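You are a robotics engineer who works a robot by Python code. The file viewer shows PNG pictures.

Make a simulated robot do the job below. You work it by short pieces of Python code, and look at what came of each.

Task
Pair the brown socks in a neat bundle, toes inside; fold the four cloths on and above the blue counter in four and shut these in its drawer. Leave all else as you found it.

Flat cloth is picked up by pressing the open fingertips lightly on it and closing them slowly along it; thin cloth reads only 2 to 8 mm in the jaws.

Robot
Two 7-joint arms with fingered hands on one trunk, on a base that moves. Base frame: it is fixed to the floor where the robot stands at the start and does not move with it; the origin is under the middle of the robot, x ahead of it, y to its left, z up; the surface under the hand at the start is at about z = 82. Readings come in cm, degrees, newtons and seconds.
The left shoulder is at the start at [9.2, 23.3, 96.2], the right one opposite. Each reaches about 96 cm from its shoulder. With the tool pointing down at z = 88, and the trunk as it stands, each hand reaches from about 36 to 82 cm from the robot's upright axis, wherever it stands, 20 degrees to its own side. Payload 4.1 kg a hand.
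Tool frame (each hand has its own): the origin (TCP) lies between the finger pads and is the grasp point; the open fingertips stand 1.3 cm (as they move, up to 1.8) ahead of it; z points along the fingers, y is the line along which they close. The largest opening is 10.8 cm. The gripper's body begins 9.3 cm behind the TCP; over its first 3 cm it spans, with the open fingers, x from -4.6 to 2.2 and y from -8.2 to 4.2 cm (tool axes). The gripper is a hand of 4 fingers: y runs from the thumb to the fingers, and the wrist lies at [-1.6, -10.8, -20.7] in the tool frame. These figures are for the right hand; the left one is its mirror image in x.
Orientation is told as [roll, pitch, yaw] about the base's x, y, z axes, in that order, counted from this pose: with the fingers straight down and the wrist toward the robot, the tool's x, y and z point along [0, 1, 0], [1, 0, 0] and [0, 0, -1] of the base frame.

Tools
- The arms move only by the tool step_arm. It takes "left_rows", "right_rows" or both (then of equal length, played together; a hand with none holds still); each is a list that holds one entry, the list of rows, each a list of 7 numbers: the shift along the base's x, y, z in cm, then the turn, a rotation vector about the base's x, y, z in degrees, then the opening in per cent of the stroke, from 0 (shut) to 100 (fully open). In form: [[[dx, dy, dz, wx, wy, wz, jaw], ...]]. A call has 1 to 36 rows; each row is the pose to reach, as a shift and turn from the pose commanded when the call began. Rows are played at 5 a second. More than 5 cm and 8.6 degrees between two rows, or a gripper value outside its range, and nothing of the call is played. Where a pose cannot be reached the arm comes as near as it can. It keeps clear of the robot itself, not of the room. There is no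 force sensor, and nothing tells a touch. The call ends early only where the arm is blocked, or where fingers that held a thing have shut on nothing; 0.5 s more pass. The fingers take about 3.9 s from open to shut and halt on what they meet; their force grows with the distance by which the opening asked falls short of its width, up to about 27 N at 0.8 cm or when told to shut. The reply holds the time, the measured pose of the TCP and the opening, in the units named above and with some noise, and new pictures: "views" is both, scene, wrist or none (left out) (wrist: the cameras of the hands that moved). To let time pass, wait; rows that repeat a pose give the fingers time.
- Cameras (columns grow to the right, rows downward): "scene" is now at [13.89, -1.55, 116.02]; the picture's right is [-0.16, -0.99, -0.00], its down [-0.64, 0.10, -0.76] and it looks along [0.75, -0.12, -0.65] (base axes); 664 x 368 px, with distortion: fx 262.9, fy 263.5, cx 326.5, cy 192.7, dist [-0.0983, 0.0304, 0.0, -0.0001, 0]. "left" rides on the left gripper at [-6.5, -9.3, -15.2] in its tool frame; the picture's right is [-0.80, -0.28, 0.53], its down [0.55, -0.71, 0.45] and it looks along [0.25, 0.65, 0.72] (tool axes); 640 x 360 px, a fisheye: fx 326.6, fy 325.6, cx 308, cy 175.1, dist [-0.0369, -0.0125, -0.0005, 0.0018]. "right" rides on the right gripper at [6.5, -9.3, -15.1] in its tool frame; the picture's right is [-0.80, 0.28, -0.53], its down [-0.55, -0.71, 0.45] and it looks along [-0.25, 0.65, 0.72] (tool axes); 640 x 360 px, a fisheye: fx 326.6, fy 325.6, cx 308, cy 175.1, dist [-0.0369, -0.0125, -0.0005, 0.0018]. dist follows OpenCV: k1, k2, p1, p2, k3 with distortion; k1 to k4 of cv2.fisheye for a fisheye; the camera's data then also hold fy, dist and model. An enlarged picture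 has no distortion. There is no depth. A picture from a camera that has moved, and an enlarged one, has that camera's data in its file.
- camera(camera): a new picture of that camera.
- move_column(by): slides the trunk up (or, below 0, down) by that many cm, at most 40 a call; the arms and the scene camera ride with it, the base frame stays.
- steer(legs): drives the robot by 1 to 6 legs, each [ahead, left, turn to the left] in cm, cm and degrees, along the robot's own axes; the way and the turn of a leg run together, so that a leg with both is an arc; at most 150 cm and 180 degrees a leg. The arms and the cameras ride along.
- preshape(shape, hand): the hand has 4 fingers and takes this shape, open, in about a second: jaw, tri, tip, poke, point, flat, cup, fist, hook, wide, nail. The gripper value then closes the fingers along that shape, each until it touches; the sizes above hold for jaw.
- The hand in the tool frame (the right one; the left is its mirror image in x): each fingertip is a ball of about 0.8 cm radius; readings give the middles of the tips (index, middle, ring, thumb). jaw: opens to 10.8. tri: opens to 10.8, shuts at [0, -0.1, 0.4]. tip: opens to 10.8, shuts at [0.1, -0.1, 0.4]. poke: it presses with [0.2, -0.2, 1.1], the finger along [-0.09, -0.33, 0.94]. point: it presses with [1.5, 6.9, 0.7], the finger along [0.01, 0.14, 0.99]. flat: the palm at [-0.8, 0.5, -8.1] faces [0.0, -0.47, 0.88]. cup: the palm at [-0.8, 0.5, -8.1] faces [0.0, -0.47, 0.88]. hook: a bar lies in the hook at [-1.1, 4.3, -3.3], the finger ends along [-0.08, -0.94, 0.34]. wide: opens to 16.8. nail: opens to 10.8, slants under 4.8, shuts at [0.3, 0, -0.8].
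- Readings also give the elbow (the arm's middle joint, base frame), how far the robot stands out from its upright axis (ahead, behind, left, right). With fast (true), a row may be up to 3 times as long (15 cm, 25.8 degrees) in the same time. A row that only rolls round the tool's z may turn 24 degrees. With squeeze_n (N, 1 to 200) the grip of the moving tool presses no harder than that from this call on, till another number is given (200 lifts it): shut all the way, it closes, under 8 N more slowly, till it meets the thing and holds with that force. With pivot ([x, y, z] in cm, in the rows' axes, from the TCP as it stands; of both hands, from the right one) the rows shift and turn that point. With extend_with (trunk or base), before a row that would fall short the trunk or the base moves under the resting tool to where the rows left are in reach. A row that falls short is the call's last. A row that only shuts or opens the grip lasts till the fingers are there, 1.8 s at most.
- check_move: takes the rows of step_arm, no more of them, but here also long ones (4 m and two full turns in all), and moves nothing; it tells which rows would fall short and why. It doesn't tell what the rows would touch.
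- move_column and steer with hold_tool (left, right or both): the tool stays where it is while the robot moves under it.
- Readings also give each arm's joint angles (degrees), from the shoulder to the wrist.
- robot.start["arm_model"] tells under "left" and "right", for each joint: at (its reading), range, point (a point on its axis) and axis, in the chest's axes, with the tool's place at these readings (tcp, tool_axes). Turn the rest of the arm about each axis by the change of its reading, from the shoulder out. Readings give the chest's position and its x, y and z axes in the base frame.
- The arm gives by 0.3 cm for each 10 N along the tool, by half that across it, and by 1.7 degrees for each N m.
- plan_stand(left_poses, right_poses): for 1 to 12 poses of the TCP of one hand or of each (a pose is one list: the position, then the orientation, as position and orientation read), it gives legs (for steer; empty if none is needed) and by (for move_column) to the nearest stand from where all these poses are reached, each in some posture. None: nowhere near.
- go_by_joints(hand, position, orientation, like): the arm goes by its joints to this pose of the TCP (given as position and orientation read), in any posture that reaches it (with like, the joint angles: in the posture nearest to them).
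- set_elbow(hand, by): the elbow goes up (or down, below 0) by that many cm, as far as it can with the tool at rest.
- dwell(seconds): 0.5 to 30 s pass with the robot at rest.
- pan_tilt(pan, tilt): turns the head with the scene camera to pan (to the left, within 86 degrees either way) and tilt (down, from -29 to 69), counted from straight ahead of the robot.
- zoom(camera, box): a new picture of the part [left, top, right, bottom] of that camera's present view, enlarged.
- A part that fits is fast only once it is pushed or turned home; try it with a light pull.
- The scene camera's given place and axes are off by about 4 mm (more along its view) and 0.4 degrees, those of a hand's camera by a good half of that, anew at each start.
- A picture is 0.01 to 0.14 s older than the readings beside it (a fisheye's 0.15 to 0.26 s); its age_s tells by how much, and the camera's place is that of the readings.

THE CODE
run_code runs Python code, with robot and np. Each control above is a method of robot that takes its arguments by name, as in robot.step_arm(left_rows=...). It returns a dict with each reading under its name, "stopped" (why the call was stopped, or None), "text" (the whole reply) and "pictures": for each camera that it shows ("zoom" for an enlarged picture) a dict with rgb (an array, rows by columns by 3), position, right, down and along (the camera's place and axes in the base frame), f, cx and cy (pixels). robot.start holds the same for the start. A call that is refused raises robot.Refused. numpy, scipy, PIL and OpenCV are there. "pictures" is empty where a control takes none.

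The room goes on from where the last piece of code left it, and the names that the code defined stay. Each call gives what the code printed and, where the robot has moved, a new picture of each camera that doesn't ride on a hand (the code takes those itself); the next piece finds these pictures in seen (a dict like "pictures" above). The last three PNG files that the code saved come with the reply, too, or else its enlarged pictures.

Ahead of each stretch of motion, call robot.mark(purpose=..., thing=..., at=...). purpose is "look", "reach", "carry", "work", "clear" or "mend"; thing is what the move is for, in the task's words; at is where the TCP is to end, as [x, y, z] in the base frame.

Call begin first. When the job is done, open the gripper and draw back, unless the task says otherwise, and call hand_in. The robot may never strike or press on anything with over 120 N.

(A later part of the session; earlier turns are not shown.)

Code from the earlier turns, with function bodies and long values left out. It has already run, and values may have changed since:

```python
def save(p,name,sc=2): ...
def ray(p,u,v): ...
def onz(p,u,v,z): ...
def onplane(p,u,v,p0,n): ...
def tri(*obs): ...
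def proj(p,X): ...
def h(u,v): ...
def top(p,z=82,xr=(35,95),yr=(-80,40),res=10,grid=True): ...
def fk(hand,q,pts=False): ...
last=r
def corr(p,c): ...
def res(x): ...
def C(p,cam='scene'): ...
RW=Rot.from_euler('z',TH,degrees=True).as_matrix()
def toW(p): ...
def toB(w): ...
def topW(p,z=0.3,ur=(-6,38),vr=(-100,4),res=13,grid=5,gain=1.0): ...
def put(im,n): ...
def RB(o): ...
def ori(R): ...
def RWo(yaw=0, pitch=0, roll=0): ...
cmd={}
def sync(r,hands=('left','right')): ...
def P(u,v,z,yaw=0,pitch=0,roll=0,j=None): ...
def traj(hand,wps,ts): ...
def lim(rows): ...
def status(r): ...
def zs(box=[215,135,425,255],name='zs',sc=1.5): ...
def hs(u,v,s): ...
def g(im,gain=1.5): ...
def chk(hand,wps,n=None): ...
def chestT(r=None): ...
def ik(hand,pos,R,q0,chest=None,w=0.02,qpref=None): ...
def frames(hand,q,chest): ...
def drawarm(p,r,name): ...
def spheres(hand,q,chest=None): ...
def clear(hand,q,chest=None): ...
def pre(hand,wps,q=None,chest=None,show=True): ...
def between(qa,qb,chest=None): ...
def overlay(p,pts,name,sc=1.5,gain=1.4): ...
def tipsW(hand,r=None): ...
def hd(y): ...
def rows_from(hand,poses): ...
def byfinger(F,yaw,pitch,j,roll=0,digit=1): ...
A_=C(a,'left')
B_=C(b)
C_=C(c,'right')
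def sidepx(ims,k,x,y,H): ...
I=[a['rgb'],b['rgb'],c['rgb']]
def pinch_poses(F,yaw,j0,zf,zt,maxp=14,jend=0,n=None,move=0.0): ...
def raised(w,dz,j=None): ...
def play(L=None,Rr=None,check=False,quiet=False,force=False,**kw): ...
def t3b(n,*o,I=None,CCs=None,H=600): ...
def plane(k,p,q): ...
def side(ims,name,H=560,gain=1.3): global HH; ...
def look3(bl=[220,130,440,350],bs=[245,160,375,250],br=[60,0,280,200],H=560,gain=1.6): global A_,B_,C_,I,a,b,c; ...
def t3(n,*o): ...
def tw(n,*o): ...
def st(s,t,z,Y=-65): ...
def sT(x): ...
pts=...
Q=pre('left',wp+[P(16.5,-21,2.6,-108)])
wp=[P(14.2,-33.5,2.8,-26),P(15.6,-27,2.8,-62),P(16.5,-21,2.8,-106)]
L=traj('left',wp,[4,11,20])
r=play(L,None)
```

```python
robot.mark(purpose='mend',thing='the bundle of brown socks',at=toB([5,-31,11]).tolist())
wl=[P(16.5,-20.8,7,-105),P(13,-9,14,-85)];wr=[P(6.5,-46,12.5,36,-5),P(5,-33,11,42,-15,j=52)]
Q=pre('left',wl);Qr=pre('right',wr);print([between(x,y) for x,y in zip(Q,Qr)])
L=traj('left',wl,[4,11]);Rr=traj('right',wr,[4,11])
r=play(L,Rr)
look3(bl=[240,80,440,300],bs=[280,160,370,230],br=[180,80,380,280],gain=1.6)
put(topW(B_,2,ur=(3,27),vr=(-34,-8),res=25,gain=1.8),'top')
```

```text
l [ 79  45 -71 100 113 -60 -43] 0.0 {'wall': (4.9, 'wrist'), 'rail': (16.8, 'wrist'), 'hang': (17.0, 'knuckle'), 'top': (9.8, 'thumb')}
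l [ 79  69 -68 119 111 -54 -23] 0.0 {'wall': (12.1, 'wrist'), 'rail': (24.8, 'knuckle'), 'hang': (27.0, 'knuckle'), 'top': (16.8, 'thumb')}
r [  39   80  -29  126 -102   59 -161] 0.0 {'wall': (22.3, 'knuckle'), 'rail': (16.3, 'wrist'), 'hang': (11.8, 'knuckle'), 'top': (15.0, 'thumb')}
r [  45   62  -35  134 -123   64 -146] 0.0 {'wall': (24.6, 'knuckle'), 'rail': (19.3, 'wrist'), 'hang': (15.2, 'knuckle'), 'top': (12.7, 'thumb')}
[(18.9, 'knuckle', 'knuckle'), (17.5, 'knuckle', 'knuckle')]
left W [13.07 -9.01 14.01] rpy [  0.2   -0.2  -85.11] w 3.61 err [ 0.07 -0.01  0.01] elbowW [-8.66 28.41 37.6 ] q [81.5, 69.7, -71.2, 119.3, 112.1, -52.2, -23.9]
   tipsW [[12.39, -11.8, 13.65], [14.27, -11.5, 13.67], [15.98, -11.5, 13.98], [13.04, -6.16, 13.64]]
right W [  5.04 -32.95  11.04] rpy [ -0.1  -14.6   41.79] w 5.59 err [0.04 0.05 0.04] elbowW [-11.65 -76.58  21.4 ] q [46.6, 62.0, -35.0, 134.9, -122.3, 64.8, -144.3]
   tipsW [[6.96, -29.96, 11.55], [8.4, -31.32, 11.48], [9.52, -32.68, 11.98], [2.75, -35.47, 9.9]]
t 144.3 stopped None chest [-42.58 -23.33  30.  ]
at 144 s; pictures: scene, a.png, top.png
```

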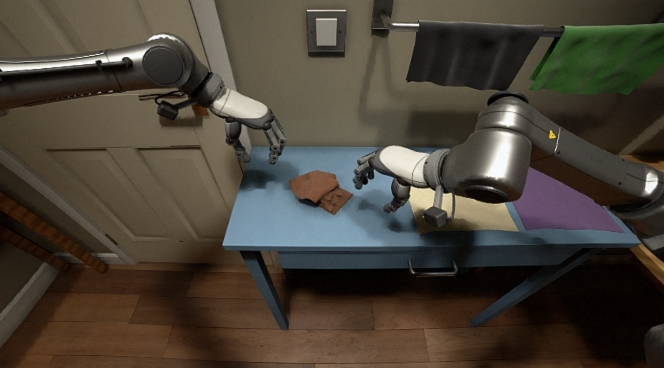

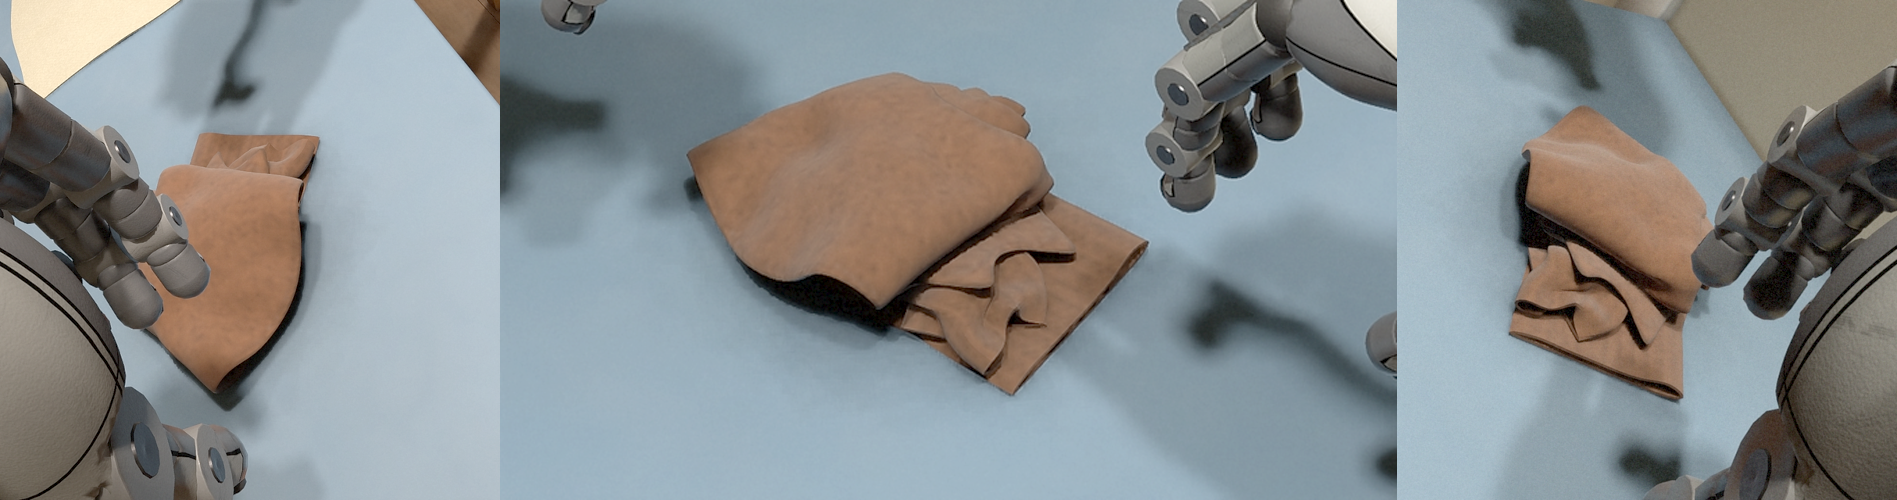

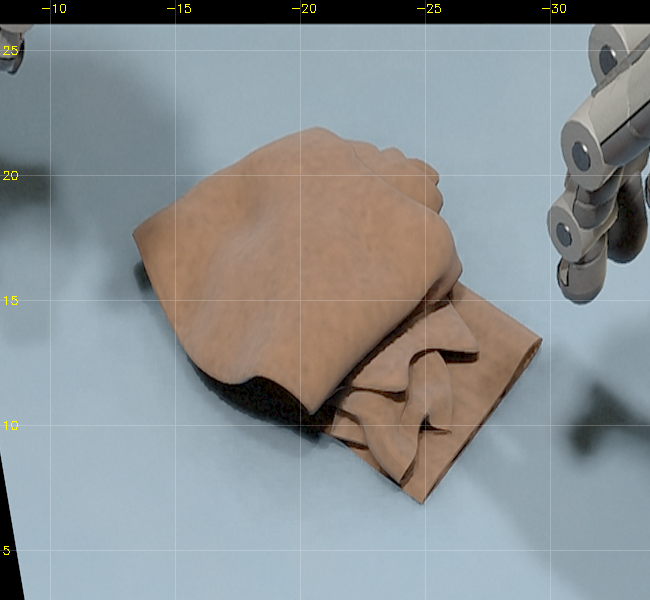

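```python
Y=48
def sT(x): return np.round([x[:2]@hd(Y),x[:2]@hd(Y+90),x[2]],1)
pts=dict(
cn=t3('cuff near',(0,319,136),(1,1012,394),(2,1510,333)),
cf=t3('cuff far',(0,200,133),(1,1149,242),(2,1683,398)),
fn=t3('flap near',(0,305,181),(1,880,305),(2,1526,203)),
rn=t3('rear near',(0,215,390),(1,687,153),(2,1584,107)),
tf=t3('toe far',(1,1075,253),(2,1647,347)),
tn=t3('toe near',(0,265,146),(1,995,284),(2,1578,276)))
for k,v in pts.items(): print(k,sT(v))
CC=[A_,B_,C_]
def plane(k,p,q):
    o,d1=ray(CC[k],*sidepx(I,k,*p,HH));_,d2=ray(CC[k],*sidepx(I,k,*q,HH));return o,np.cross(d1,d2)
o,n=plane(0,(175,168),(300,180))
for px in [(900,290),(950,255),(1000,215),(1040,185)]: print(sT(toW(onplane(B_,*sidepx(I,1,*px,HH),o,n))))
for px in [(1540,213),(1600,250),(1650,287),(1685,310)]: print(sT(toW(onplane(C_,*sidepx(I,2,*px,HH),o,n))))
```

```text
cuff near [  8.26 -25.04   0.19] [0.06, 0.13, 0.09]
cuff far [ 14.61 -29.97   0.65] [0.04, 0.1, 0.09]
flap near [  9.67 -20.65   3.01] [0.06, 0.12, 0.1]
rear near [ 17.69 -13.33   1.92] [0.09, 0.07, 0.13]
toe far [ 14.29 -27.24   0.49] [0.03, 0.03]
toe near [ 10.78 -24.34   2.67] [0.01, 0.14, 0.14]
cn [-13.1 -22.9   0.2]
cf [-12.5 -30.9   0.6]
fn [ -8.9 -21.    3. ]
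rn [  1.9 -22.1   1.9]
tf [-10.7 -28.8   0.5]
tn [-10.9 -24.3   2.7]
[ -8.9 -21.8   3.2]
[ -8.9 -24.2   2.9]
[ -8.9 -26.8   2.8]
[ -8.9 -28.9   2.7]
[ -9.  -21.7   2.9]
[ -9.  -24.8   2.7]
[ -9.1 -27.6   2.4]
[ -9.2 -29.6   2.2]
at 144 s; pictures: none, as the robot has not moved
```

```python
def st(s,t,z,Y=48): return [*(hd(Y)*s+hd(Y+90)*t),z]
def by2(F,T,yaw,j=None,roll=0):
    """pose with the fingertip at F and the thumb tip toward T (both in the counter frame)"""
    F=np.array(F);T=np.array(T);d=F-T;gap=np.linalg.norm(d)
    p=-np.degrees(np.arcsin((d[2]+0.1)/gap));jj=max((gap-1.6)/10.8*100,0)
    w=byfinger(F,yaw,p,jj,roll)
    if j is not None: w[2]=j
    return w
t0=-25.6
w0=by2(st(-5.3,t0,3.3),st(-10.2,t0,1.95),Y)
cl=[by2(st(-5.3,t0,3.3),st(s,t0,z),Y,j) for s,z,j in [(-9.8,1.9,None),(-9.3,1.9,None),(-8.8,1.95,None),(-8.3,2.0,None),(-7.8,2.1,None),(-7.4,2.25,None),(-7.2,2.35,2),(-7.2,2.35,0),(-7.2,2.35,0),(-7.2,2.35,0)]]
print(w0[2],ori(RW.T@w0[1]),[ (round(w[2]),round(ori(RW.T@w[1])[1])) for w in cl])
Qr=pre('right',[w0,cl[-1]]);print([between(last['left_joint angles'],y) for y in Qr])
robot.mark(purpose='mend',thing='the bundle of brown socks',at=cl[-1][0].tolist())
Rr=traj('right',[raised(w0,3.5),w0],[7,11])
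r=play(None,Rr)
look3(bl=[260,110,420,270],bs=[280,160,370,230],br=[220,150,380,310],gain=1.6)
```

```text
32.24600230032442 [  0.   -16.58  48.  ] [(29, -19), (24, -21), (20, -23), (15, -25), (11, -28), (7, -29), (2, -30), (0, -30), (0, -30), (0, -30)]
r [  48   43  -45  112 -130   55 -159] 0.0 {'wall': (14.1, 'knuckle'), 'rail': (15.0, 'wrist'), 'hang': (8.8, 'wrist'), 'top': (4.6, 'thumb')}
r [  43   45  -46  114 -140   40 -154] 0.0 {'wall': (14.1, 'tcp'), 'rail': (18.5, 'wrist'), 'hang': (11.3, 'wrist'), 'top': (3.5, 'thumb')}
[(10.1, 'tcp', 'knuckle'), (10.3, 'tcp', 'knuckle')]
left W [13.05 -8.95 14.01] rpy [  0.2   -0.2  -85.11] w 3.61 err [0.05 0.05 0.01] elbowW [-8.66 28.41 37.7 ] q [81.5, 69.6, -71.3, 119.4, 111.9, -52.1, -23.9]
   tipsW [[12.36, -11.74, 13.65], [14.24, -11.45, 13.67], [15.96, -11.44, 13.98], [13.01, -6.11, 13.64]]
right W [ 13.84 -22.94   3.01] rpy [  0.   -16.6   47.99] w 3.65 err [0.07 0.02 0.05] elbowW [ -6.08 -67.6   14.8 ] q [49.0, 43.9, -46.8, 112.6, -130.7, 53.9, -157.1]
   tipsW [[14.82, -20.53, 3.32], [16.24, -21.64, 3.31], [17.59, -22.87, 3.75], [12.39, -24.86, 2.0]]
t 147.4 stopped None chest [-42.57 -23.26  30.13]
at 149 s; pictures: scene, a.png
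```

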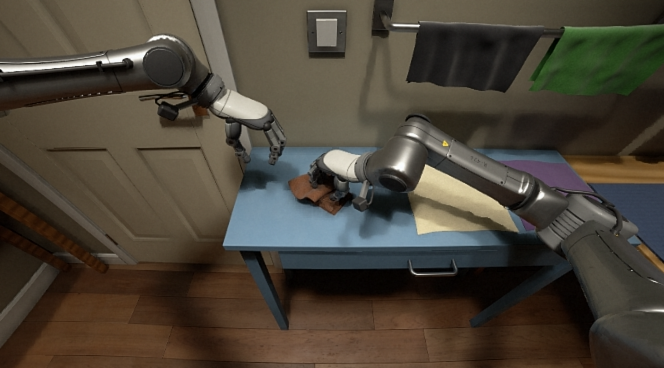

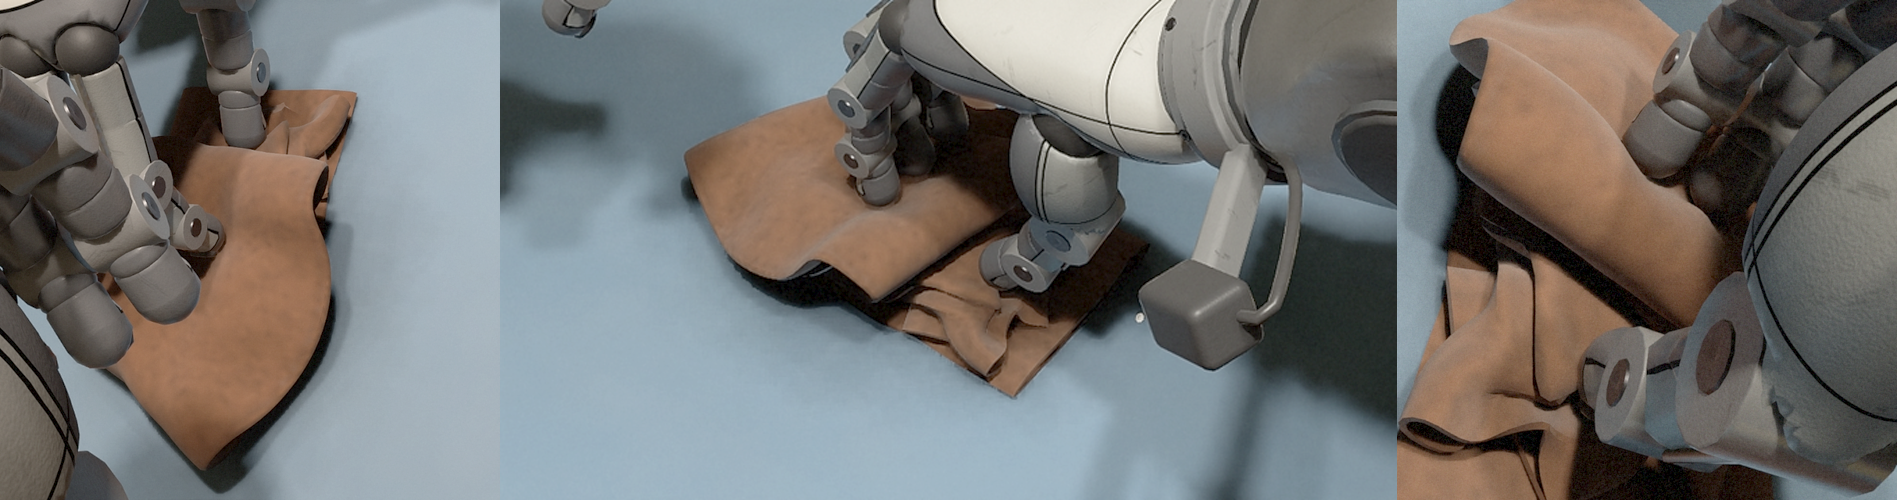

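```python
r=play(None,rows_from('right',cl));print(r['right_fingertips'])
look3(bl=[260,110,420,270],bs=[280,160,370,230],br=[220,150,380,310],gain=1.6)
```

```text
left W [13.04 -8.96 14.01] rpy [  0.2   -0.2  -85.11] w 3.61 err [0.04 0.04 0.01] elbowW [-8.66 28.41 37.7 ] q [81.5, 69.6, -71.3, 119.3, 111.9, -52.1, -23.9]
   tipsW [[12.36, -11.75, 13.65], [14.24, -11.46, 13.67], [15.96, -11.45, 13.98], [13.01, -6.12, 13.64]]
right W [ 14.8  -21.86   3.23] rpy [  0.1  -29.3   47.99] w 0.87 err [0.07 0.04 0.11] elbowW [ -8.77 -68.72  12.1 ] q [42.8, 44.1, -45.2, 114.3, -139.9, 41.0, -155.0]
   tipsW [[14.97, -19.9, 3.61], [16.51, -21.31, 3.55], [17.38, -23.0, 3.52], [14.46, -21.89, 3.16]]
t 151.8 stopped None chest [-42.59 -23.27  30.12]
[[1.18, 1.55, 0.44], [-0.9, 1.51, 0.48], [-2.68, 0.91, 0.17], [0.23, -0.26, -0.06]]
at 154 s; pictures: scene, a.png
```

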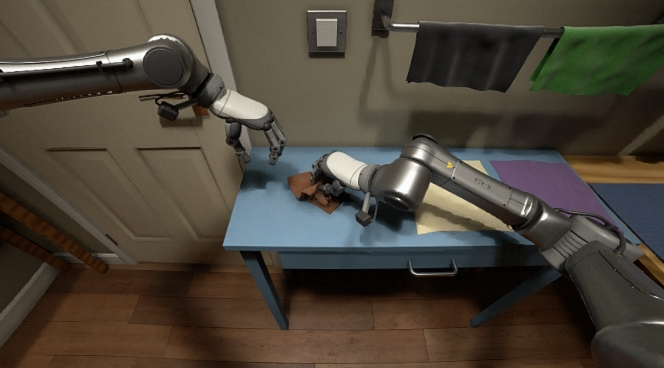

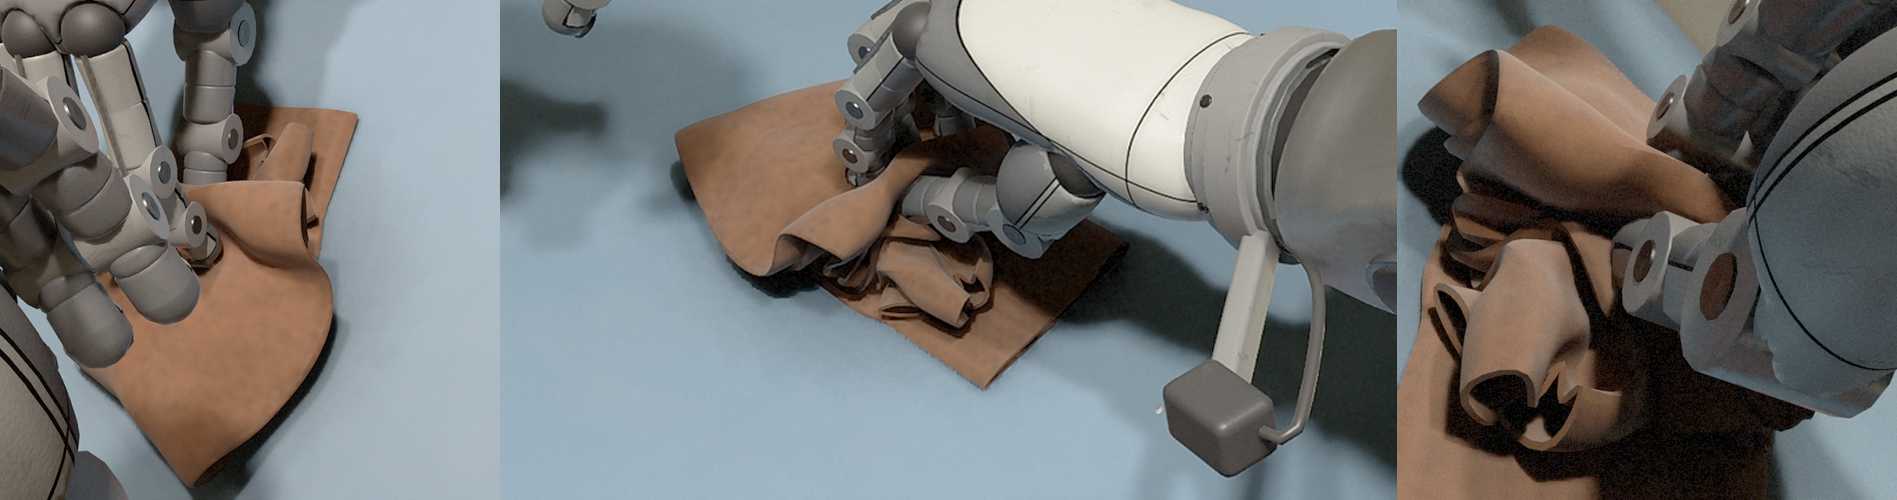

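```python
s0_,t_,z_=sT(toW(cmd['right'][0]));print(s0_,t_,z_)
wp=[P(*st(s0_-1.0,t_,5.0),Y,-30),P(*st(s0_-4,t_-0.3,5.0),Y,-33),P(*st(s0_-6.2,t_-0.6,3.8),Y,-36)]
pre('right',wp)
Rr=traj('right',wp,[3,7,11])
r=play(None,Rr)
look3(bl=[260,90,420,250],bs=[280,160,370,230],br=[200,130,400,330],gain=1.6)
```

```text
-6.4 -25.6 3.1
r [  43   46  -44  116 -139   41 -154] 0.0 {'wall': (14.8, 'tcp'), 'rail': (17.7, 'wrist'), 'hang': (11.4, 'wrist'), 'top': (5.4, 'thumb')}
r [  39   51  -43  121 -141   37 -152] 0.0 {'wall': (16.6, 'tcp'), 'rail': (19.9, 'wrist'), 'hang': (13.9, 'wrist'), 'top': (5.1, 'thumb')}
r [  35   55  -44  123 -145   30 -149] 0.0 {'wall': (17.8, 'tcp'), 'rail': (22.6, 'wrist'), 'hang': (16.2, 'wrist'), 'top': (3.6, 'thumb')}
left W [13.04 -8.98 14.01] rpy [  0.2   -0.2  -85.11] w 3.61 err [0.04 0.02 0.01] elbowW [-8.66 28.41 37.7 ] q [81.5, 69.6, -71.3, 119.3, 112.0, -52.2, -23.9]
   tipsW [[12.36, -11.77, 13.65], [14.24, -11.48, 13.67], [15.96, -11.47, 13.98], [13.01, -6.14, 13.64]]
right W [ 11.11 -26.87   3.84] rpy [  0.   -35.5   48.19] w 0.57 err [0.08 0.02 0.04] elbowW [-14.75 -74.3   12.1 ] q [33.4, 52.9, -41.0, 122.9, -142.1, 32.1, -153.7]
   tipsW [[11.63, -25.39, 4.27], [12.66, -26.58, 4.07], [13.48, -28.38, 4.22], [10.78, -26.9, 3.74]]
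t 156.3 stopped None chest [-42.61 -23.29  30.13]
at 156 s; pictures: scene, a.png
```

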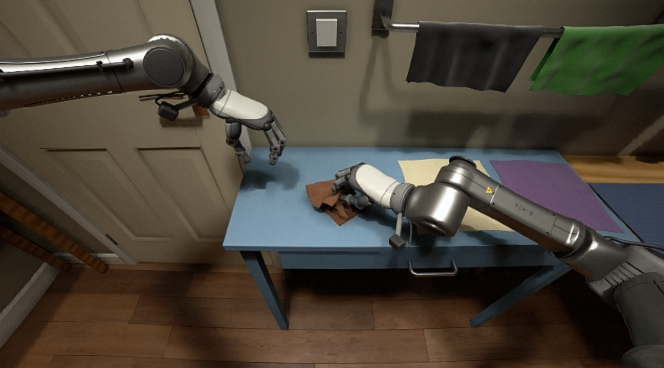

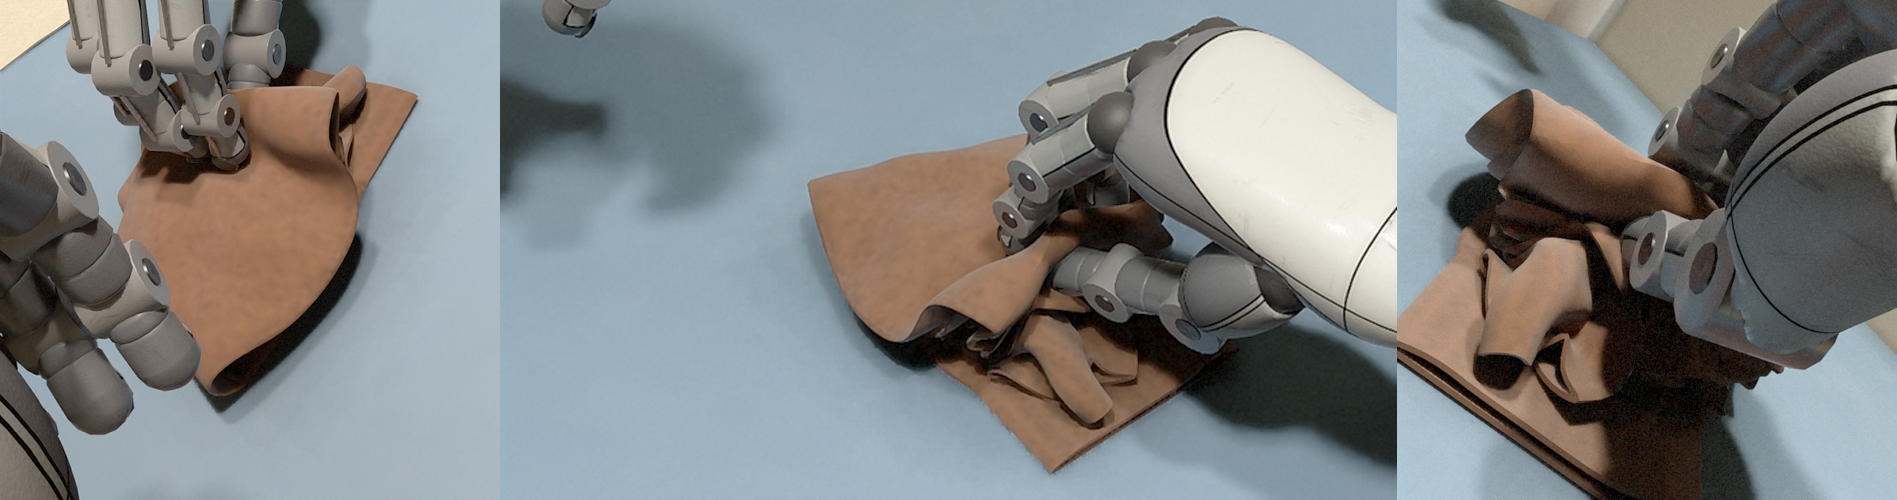

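```python
t3('cuff near',(0,417,94),(1,1052,472))
t3('rear near',(0,215,392),(1,808,181))
t3('flap near',(0,336,88),(1,1003,333),(2,1500,175))
t3('up cuff',(0,352,66),(1,1100,415),(2,1500,372))
look3(bl=[310,100,400,190],bs=[315,185,360,225],br=[230,180,340,290],gain=2.4,H=640)
```

```text
cuff near [  5.16 -26.15   0.28] [0.04, 0.04]
rear near [ 16.19 -17.65   2.08] [0.13, 0.13]
flap near [  7.41 -24.65   4.  ] [0.32, 0.4, 0.58]
up cuff [  6.67 -27.99   1.3 ] [0.24, 0.3, 0.2]
at 156 s; pictures: a.png
```

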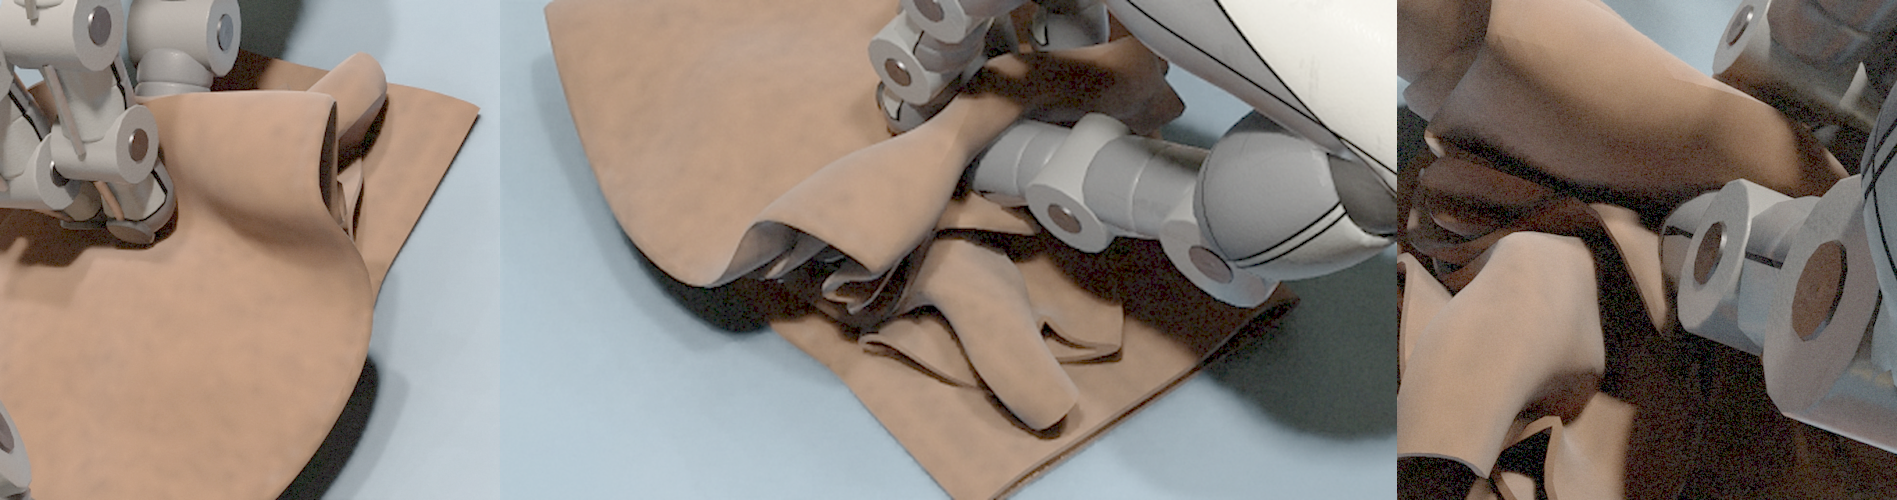

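```python
T=np.array([10.35,-27.3,3.7])
wp=[byfinger(T+[0.15,0.15,0],Y,-36,10,digit=-1),byfinger(T+[-0.4,-0.45,0.3],Y,-36,24,digit=-1)]
Rr=traj('right',wp,[3,7])
r=play(None,Rr)
look3(bl=[300,90,410,200],bs=[300,172,372,230],br=[220,160,360,300],gain=2.2,H=640)
```

```text
left W [13.04 -8.98 14.01] rpy [  0.2   -0.2  -85.11] w 3.61 err [0.04 0.02 0.01] elbowW [-8.66 28.41 37.7 ] q [81.5, 69.6, -71.3, 119.3, 112.0, -52.2, -23.9]
   tipsW [[12.36, -11.77, 13.65], [14.24, -11.48, 13.67], [15.96, -11.47, 13.98], [13.01, -6.14, 13.64]]
right W [ 11.05 -26.57   5.53] rpy [  0.1  -35.5   48.09] w 2.43 err [0.08 0.05 0.06] elbowW [-14.01 -74.11  12.6 ] q [34.8, 52.9, -40.0, 124.2, -141.2, 34.6, -152.8]
   tipsW [[11.6, -24.64, 6.3], [13.02, -25.87, 6.36], [14.23, -27.19, 6.85], [10.06, -27.74, 4.04]]
t 158.3 stopped None chest [-42.6  -23.29  30.12]
at 158 s; pictures: scene, a.png
```

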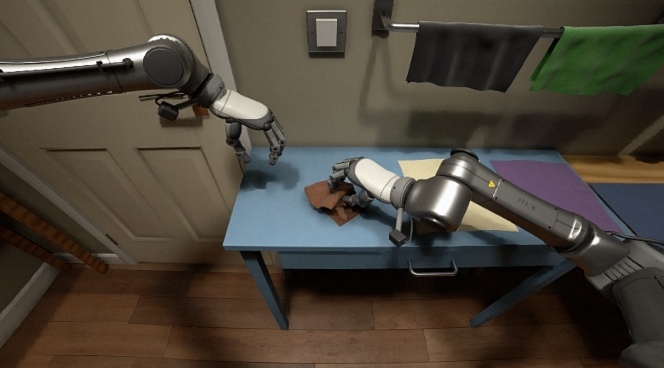

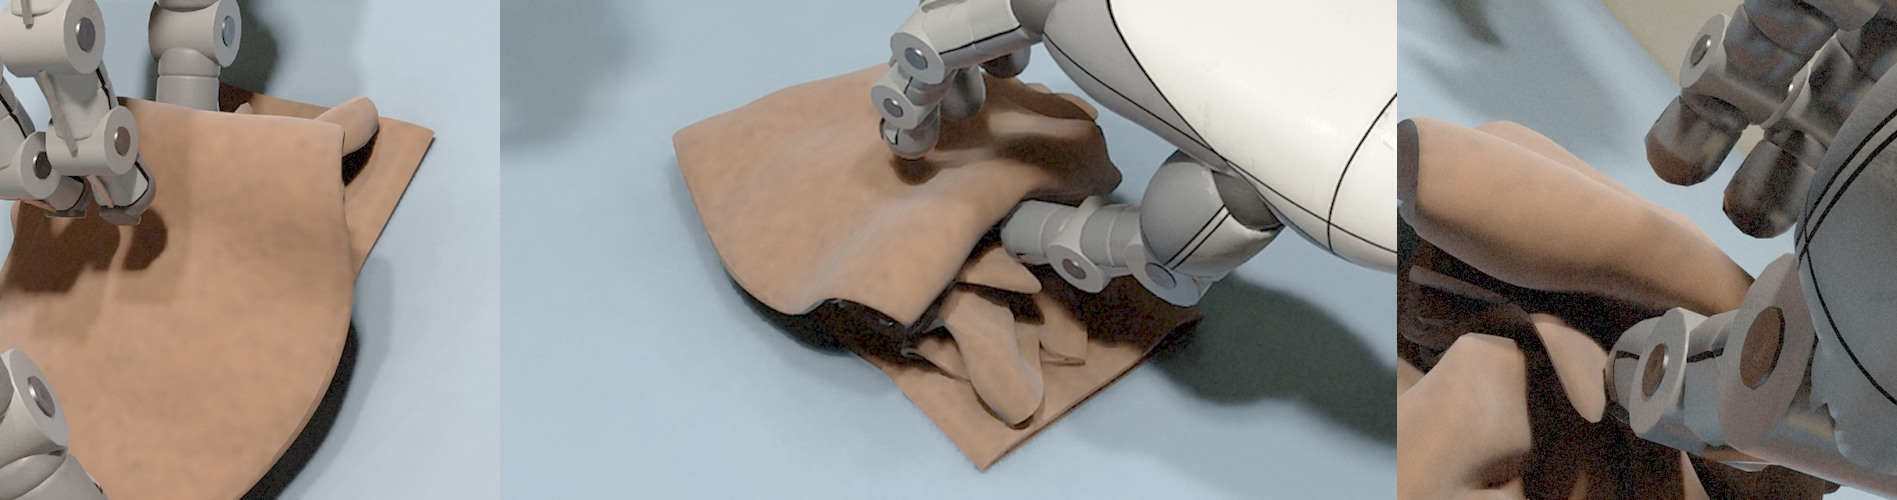

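```python
T1=np.array([9.95,-27.75,4.0])+[*(hd(Y)*1.1),0.35]
wp=[byfinger(T1,Y,-38,20,digit=-1),byfinger(T1,Y,-40,0,digit=-1),byfinger(T1,Y,-40,0,digit=-1)]
Rr=traj('right',wp,[3,8,10])
r=play(None,Rr);print(r['right_fingertips'])
look3(bl=[300,90,410,200],bs=[300,172,372,230],br=[220,160,360,300],gain=2.2,H=640)
```

```text
left W [13.04 -8.98 14.01] rpy [  0.2   -0.2  -85.11] w 3.61 err [0.04 0.02 0.01] elbowW [-8.66 28.41 37.7 ] q [81.5, 69.6, -71.3, 119.3, 112.0, -52.2, -23.9]
   tipsW [[12.36, -11.77, 13.65], [14.24, -11.48, 13.67], [15.96, -11.47, 13.98], [13.01, -6.14, 13.64]]
right W [ 11.   -26.57   5.11] rpy [ -0.   -39.6   47.79] w 0.0 err [0.03 0.05 0.02] elbowW [-15.74 -74.15  10.9 ] q [30.9, 52.0, -38.5, 124.3, -145.1, 30.1, -152.7]
   tipsW [[10.6, -25.42, 4.96], [12.25, -26.7, 5.09], [13.11, -28.42, 4.97], [10.53, -26.85, 4.25]]
t 160.9 stopped None chest [-42.61 -23.3   30.12]
[[1.07, 0.35, 0.49], [-1.01, 0.56, 0.49], [-2.81, -0.05, 0.14], [0.16, -0.95, 0.33]]
at 161 s; pictures: scene, a.png
```

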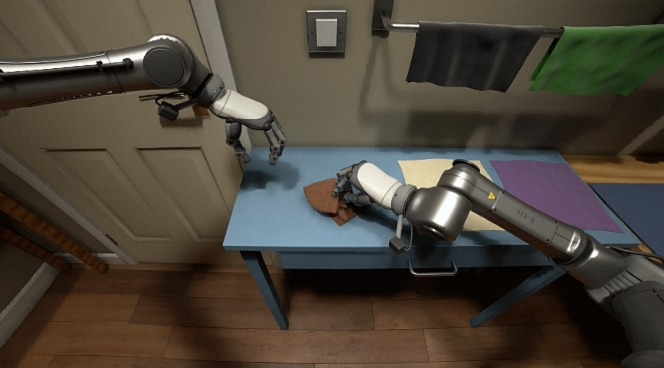

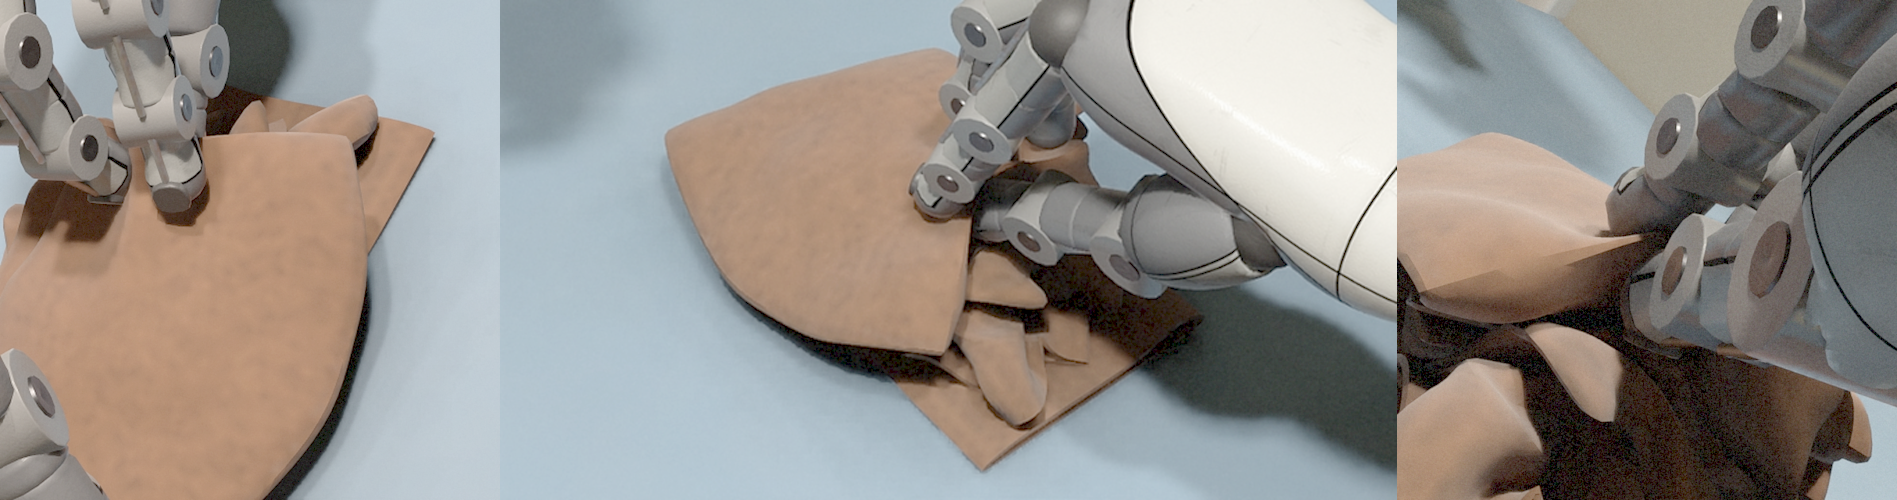

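```python
pts=dict(
cn=t3('cuff near',(0,434,131),(1,984,469)),
fn=t3('flap near',(0,352,138),(1,948,352),(2,1420,300)),
rn=t3('rear near',(1,666,135),(2,1400,150)) ,
tn=t3('toe near',(0,256,100),(1,1046,300),(2,1610,420)),
un=t3('upcuff',(0,372,97),(1,1035,420)))
for k,v in pts.items(): print(k,sT(v))
print('thumb',sT(tipsW('right')[3]),'index',sT(tipsW('right')[0]),'mid',sT(tipsW('right')[1]),'ring',sT(tipsW('right')[2]))
CC=[A_,B_,C_]
o,n=plane(0,(215,134),(345,135))
for px in [(955,325),(963,280),(970,225)]: print(sT(toW(onplane(B_,*sidepx(I,1,*px,HH),o,n))))
look3(bl=[240,70,440,270],bs=[295,165,375,235],br=[180,130,380,330],gain=2.2,H=640)
put(topW(B_,3,ur=(0,22),vr=(-38,-12),res=25,gain=1.8),'top')
```

```text
cuff near [  5.07 -26.31   0.24] [0.01, 0.01]
flap near [  6.93 -25.3    2.78] [0.07, 0.1, 0.04]
rear near [ 15.12 -16.69   0.75] [1.31, 1.31]
toe near [  8.59 -28.07   3.05] [0.11, 0.09, 0.15]
upcuff [  5.97 -27.65   1.2 ] [0.01, 0.01]
cn [-16.2 -21.4   0.2]
fn [-14.2 -22.1   2.8]
rn [ -2.3 -22.4   0.7]
tn [-15.1 -25.2   3. ]
un [-16.6 -22.9   1.2]
thumb [-12.9 -25.8   4.3] index [-11.8 -24.9   5. ] mid [-11.6 -27.    5.1] ring [-12.3 -28.8   5. ]
[-13.9 -22.7   3.3]
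[-13.4 -23.5   4. ]
[-12.8 -24.5   4.9]
at 161 s; pictures: a.png, top.png
```

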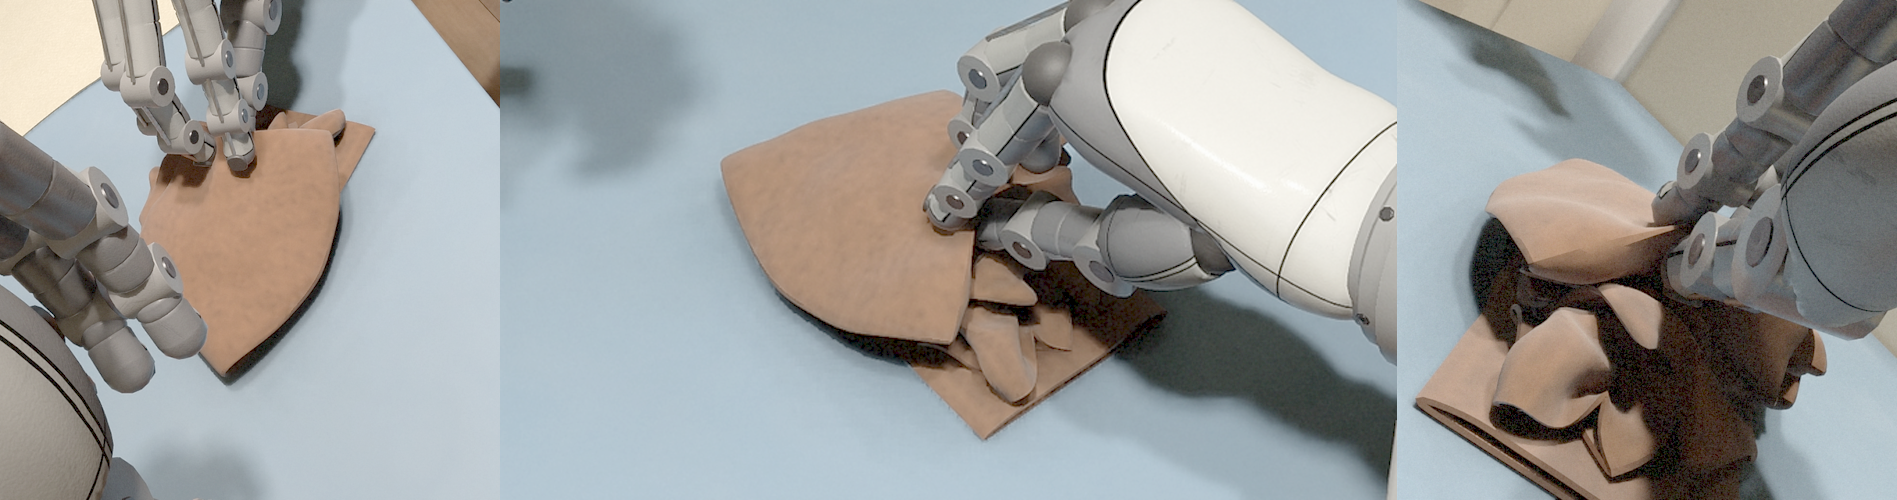

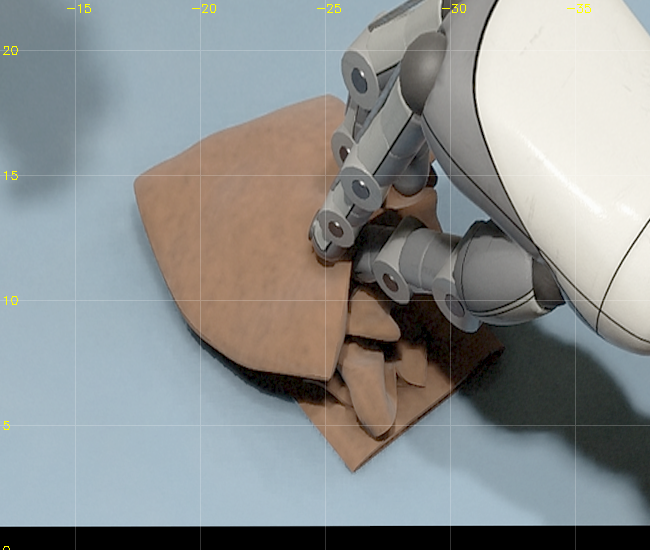

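```python
s0_,t_,z_=sT(toW(cmd['right'][0]));print(s0_,t_,z_)
wp=[P(*st(s0_-2.5,t_-0.4,5.4),Y,-39),P(*st(s0_-5.2,t_-0.9,5.0),Y,-38)]
pre('right',wp)
Rr=traj('right',wp,[4,9])
r=play(None,Rr);print(r['right_fingertips'])
look3(bl=[260,50,440,230],bs=[295,170,375,240],br=[180,130,380,330],gain=2.0,H=640)
```

```text
-12.4 -26.0 5.1
r [  29   56  -38  126 -142   28 -154] 0.0 {'wall': (21.0, 'tcp'), 'rail': (23.8, 'wrist'), 'hang': (16.7, 'knuckle'), 'top': (4.9, 'thumb')}
r [  27   61  -37  128 -140   26 -154] 0.0 {'wall': (22.5, 'tcp'), 'rail': (24.9, 'wrist'), 'hang': (17.2, 'knuckle'), 'top': (4.6, 'thumb')}
left W [13.05 -9.   14.01] rpy [  0.2   -0.2  -85.11] w 3.61 err [ 0.05 -0.    0.01] elbowW [-8.66 28.41 37.6 ] q [81.4, 69.6, -71.3, 119.2, 112.0, -52.2, -24.0]
   tipsW [[12.37, -11.79, 13.65], [14.25, -11.5, 13.67], [15.96, -11.49, 13.98], [13.02, -6.16, 13.64]]
right W [  8.26 -31.07   5.1 ] rpy [ -0.2  -37.9   48.09] w 0.0 err [0.05 0.01 0.1 ] elbowW [-19.17 -78.2   14.3 ] q [27.3, 60.9, -37.2, 128.6, -141.8, 26.7, -152.0]
   tipsW [[8.0, -29.91, 5.03], [9.56, -31.21, 4.99], [10.38, -32.92, 4.97], [7.97, -31.3, 4.27]]
t 163.5 stopped None chest [-42.62 -23.32  30.12]
[[0.97, 0.5, 0.47], [-1.06, 0.53, 0.56], [-2.81, -0.05, 0.14], [0.06, -0.8, 0.43]]
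at 164 s; pictures: scene, a.png
```

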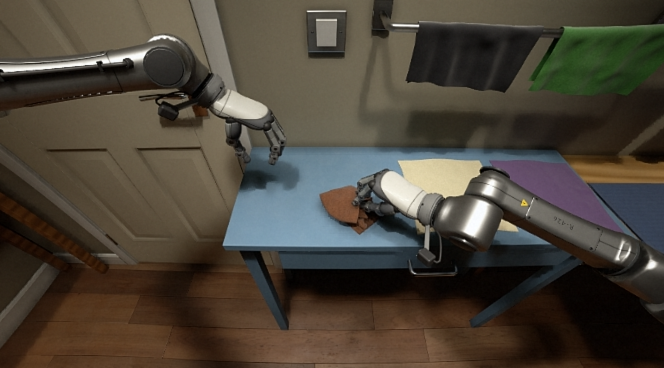

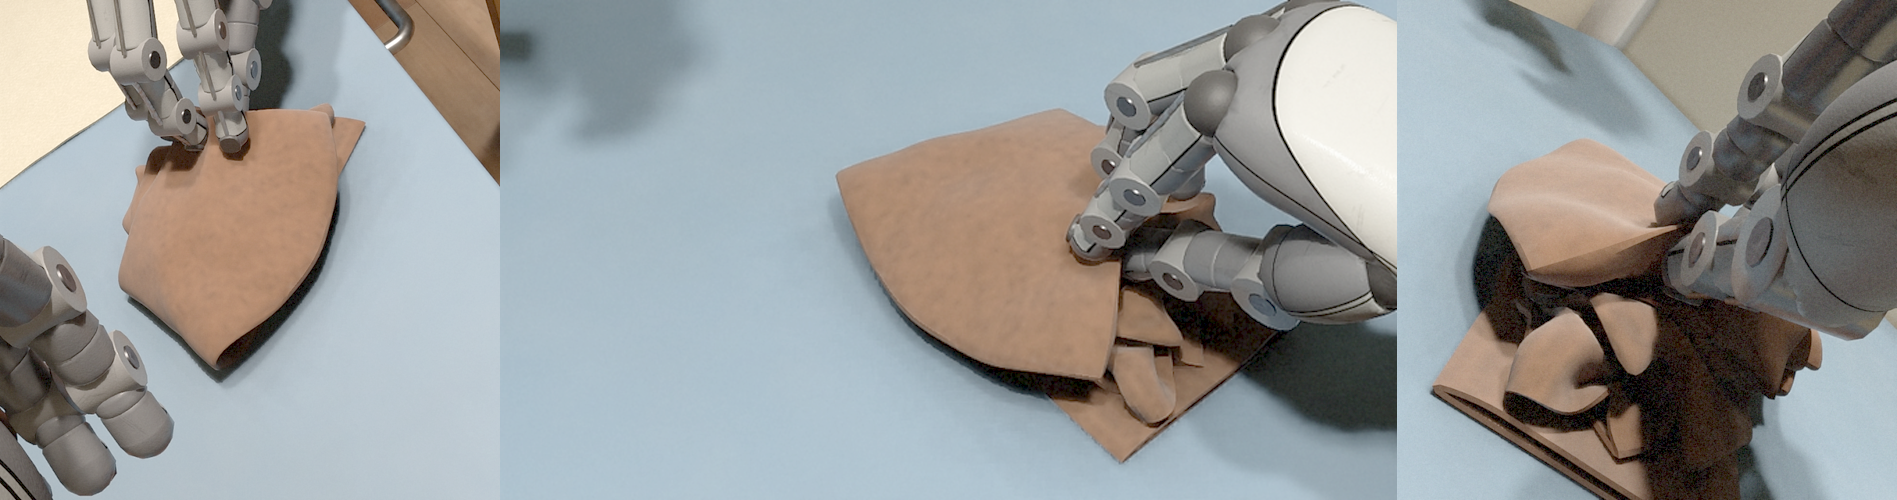

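```python
r=robot.preshape(shape='flat',hand='left');last=r;print(r['left_fingertips'],r['left_gripper_width']);cmd['left'][2]=100.
s0_,t_,z_=sT(toW(cmd['right'][0]));print(s0_,t_,z_)
wp=[P(*st(s0_+2.6,t_-0.3,9.8),Y,-28)]
wl=[P(5,-10,13,-55,0)]
Qr=pre('right',wp);Q=pre('left',wl);print(between(Q[0],Qr[0]))
Rr=traj('right',wp,[6])
r=play(None,Rr);print(r['right_fingertips'])
look3(bl=[260,50,440,230],bs=[295,165,385,240],br=[180,130,380,350],gain=2.0,H=640)
```

```text
[[-1.28, 10.13, -2.42], [1.1, 11.26, -1.81], [3.55, 10.31, -2.28], [-1.4, 5.12, -2.72]] 10.37
-17.6 -26.9 5.0
r [  38   56  -34  125 -126   46 -159] 0.0 {'wall': (20.5, 'tcp'), 'rail': (17.6, 'wrist'), 'hang': (13.3, 'knuckle'), 'top': (10.4, 'thumb')}
l [ 53  66 -44 144  71 -70  32] 0.0 {'wall': (21.4, 'knuckle'), 'rail': (28.6, 'palm'), 'hang': (30.1, 'knuckle'), 'top': (15.8, 'thumb')}
(13.3, 'knuckle', 'knuckle')
left W [13.04 -8.99 14.02] rpy [  0.2   -0.2  -85.11] w 0.0 err [0.04 0.01 0.02] elbowW [-8.66 28.41 37.7 ] q [81.5, 69.6, -71.3, 119.3, 111.9, -52.1, -23.9]
   tipsW [[12.61, -19.44, 16.75], [15.12, -20.25, 16.2], [17.39, -19.07, 16.68], [12.12, -14.53, 16.98]]
right W [ 10.23 -29.35   9.81] rpy [  0.3  -27.8   47.69] w 0.0 err [ 0.06 -0.    0.01] elbowW [-12.1  -76.21  19.4 ] q [43.8, 60.3, -40.7, 126.7, -128.8, 42.3, -151.3]
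   tipsW [[9.96, -28.21, 9.63], [11.51, -29.52, 9.56], [12.33, -31.22, 9.65], [9.85, -29.68, 9.06]]
t 166.2 stopped None chest [-42.59 -23.3   30.12]
[[0.97, 0.5, 0.47], [-1.06, 0.53, 0.56], [-2.81, -0.05, 0.14], [0.06, -0.8, 0.43]]
at 167 s; pictures: scene, a.png
```

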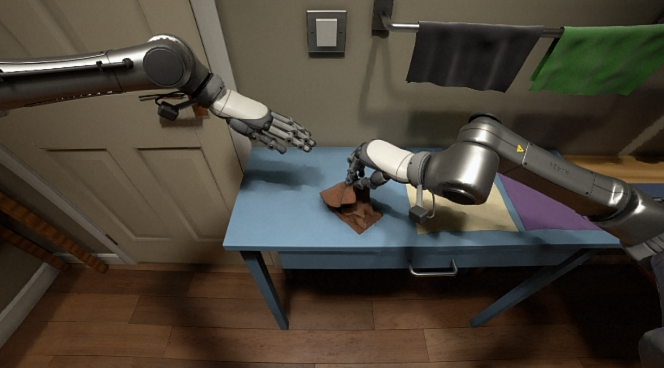

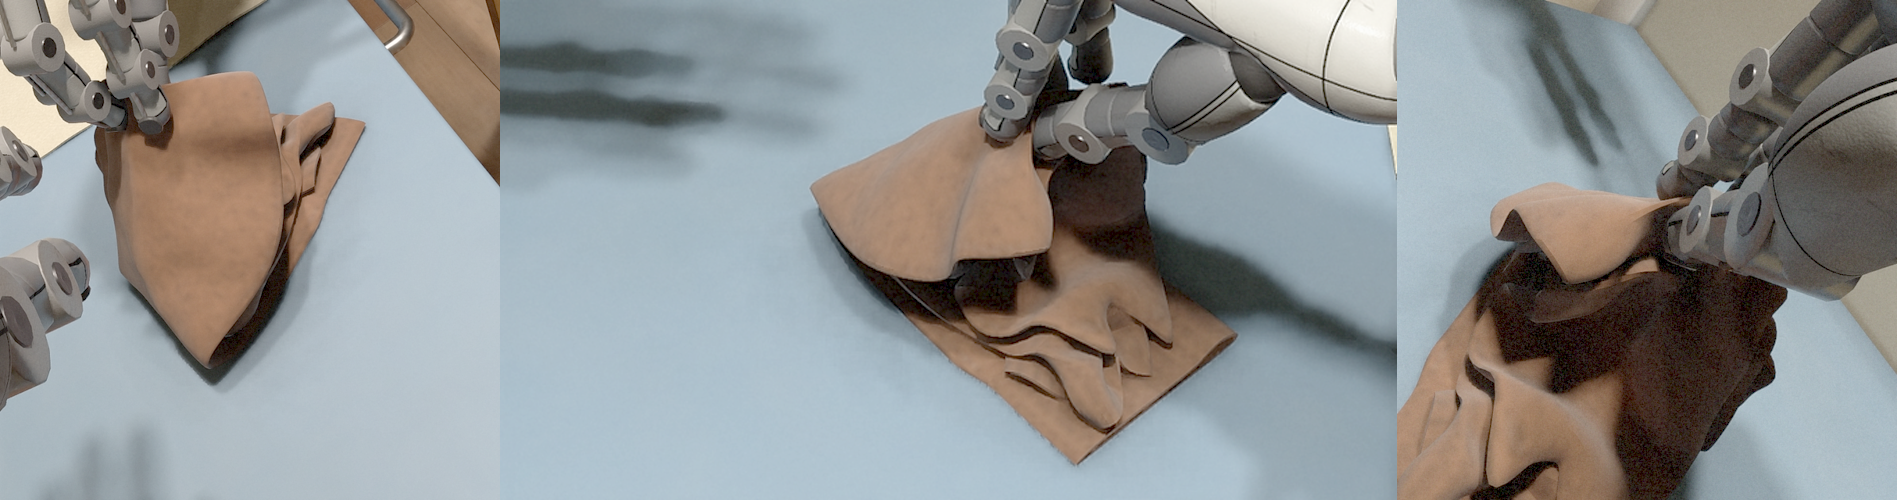

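```python
print(r['left_fingertips'],r['left_shape'])
pts=dict(
cn=t3('cuff near',(0,365,121),(1,1077,464)),
cf=toW(onz(B_,*sidepx(I,1,1238,337,HH),82.4)),
fn=t3('flap near',(0,255,73),(1,1050,252),(2,1568,283)),
rn=t3('rear near',(0,207,362),(1,811,188)) ,
tn=t3('toe near',(1,1114,352),(2,1492,487)),
tside=t3('toe near side',(1,975,335),(2,1470,355)),
tf=toW(onz(B_,*sidepx(I,1,1170,343,HH),83)),
un=t3('upcuff',(0,330,104),(1,1112,428)))
for k,v in pts.items(): print(k,sT(v))
put(topW(B_,1.5,ur=(-2,20),vr=(-40,-16),res=25,gain=2.2),'top')
```

```text
[[-1.31, 10.38, -2.7], [1.12, 11.4, -2.14], [3.48, 10.42, -2.61], [-1.38, 5.45, -2.95]] flat
cuff near [  2.84 -30.6    0.26] [0.03, 0.03]
flap near [  6.2  -29.39   7.34] [0.24, 0.08, 0.23]
rear near [ 13.79 -21.39   2.01] [0.04, 0.04]
toe near [  6.11 -31.95   2.1 ] [0.03, 0.03]
toe near side [  8.09 -27.34   0.38] [0.05, 0.05]
upcuff [  3.73 -31.8    1.23] [0.11, 0.11]
cn [-20.8 -22.6   0.3]
cf [-21.9 -30.6   0.4]
fn [-17.7 -24.3   7.3]
rn [ -6.7 -24.6   2. ]
tn [-19.7 -25.9   2.1]
tside [-14.9 -24.3   0.4]
tf [-20.5 -28.3   1. ]
un [-21.1 -24.1   1.2]
at 167 s; pictures: top.png
```

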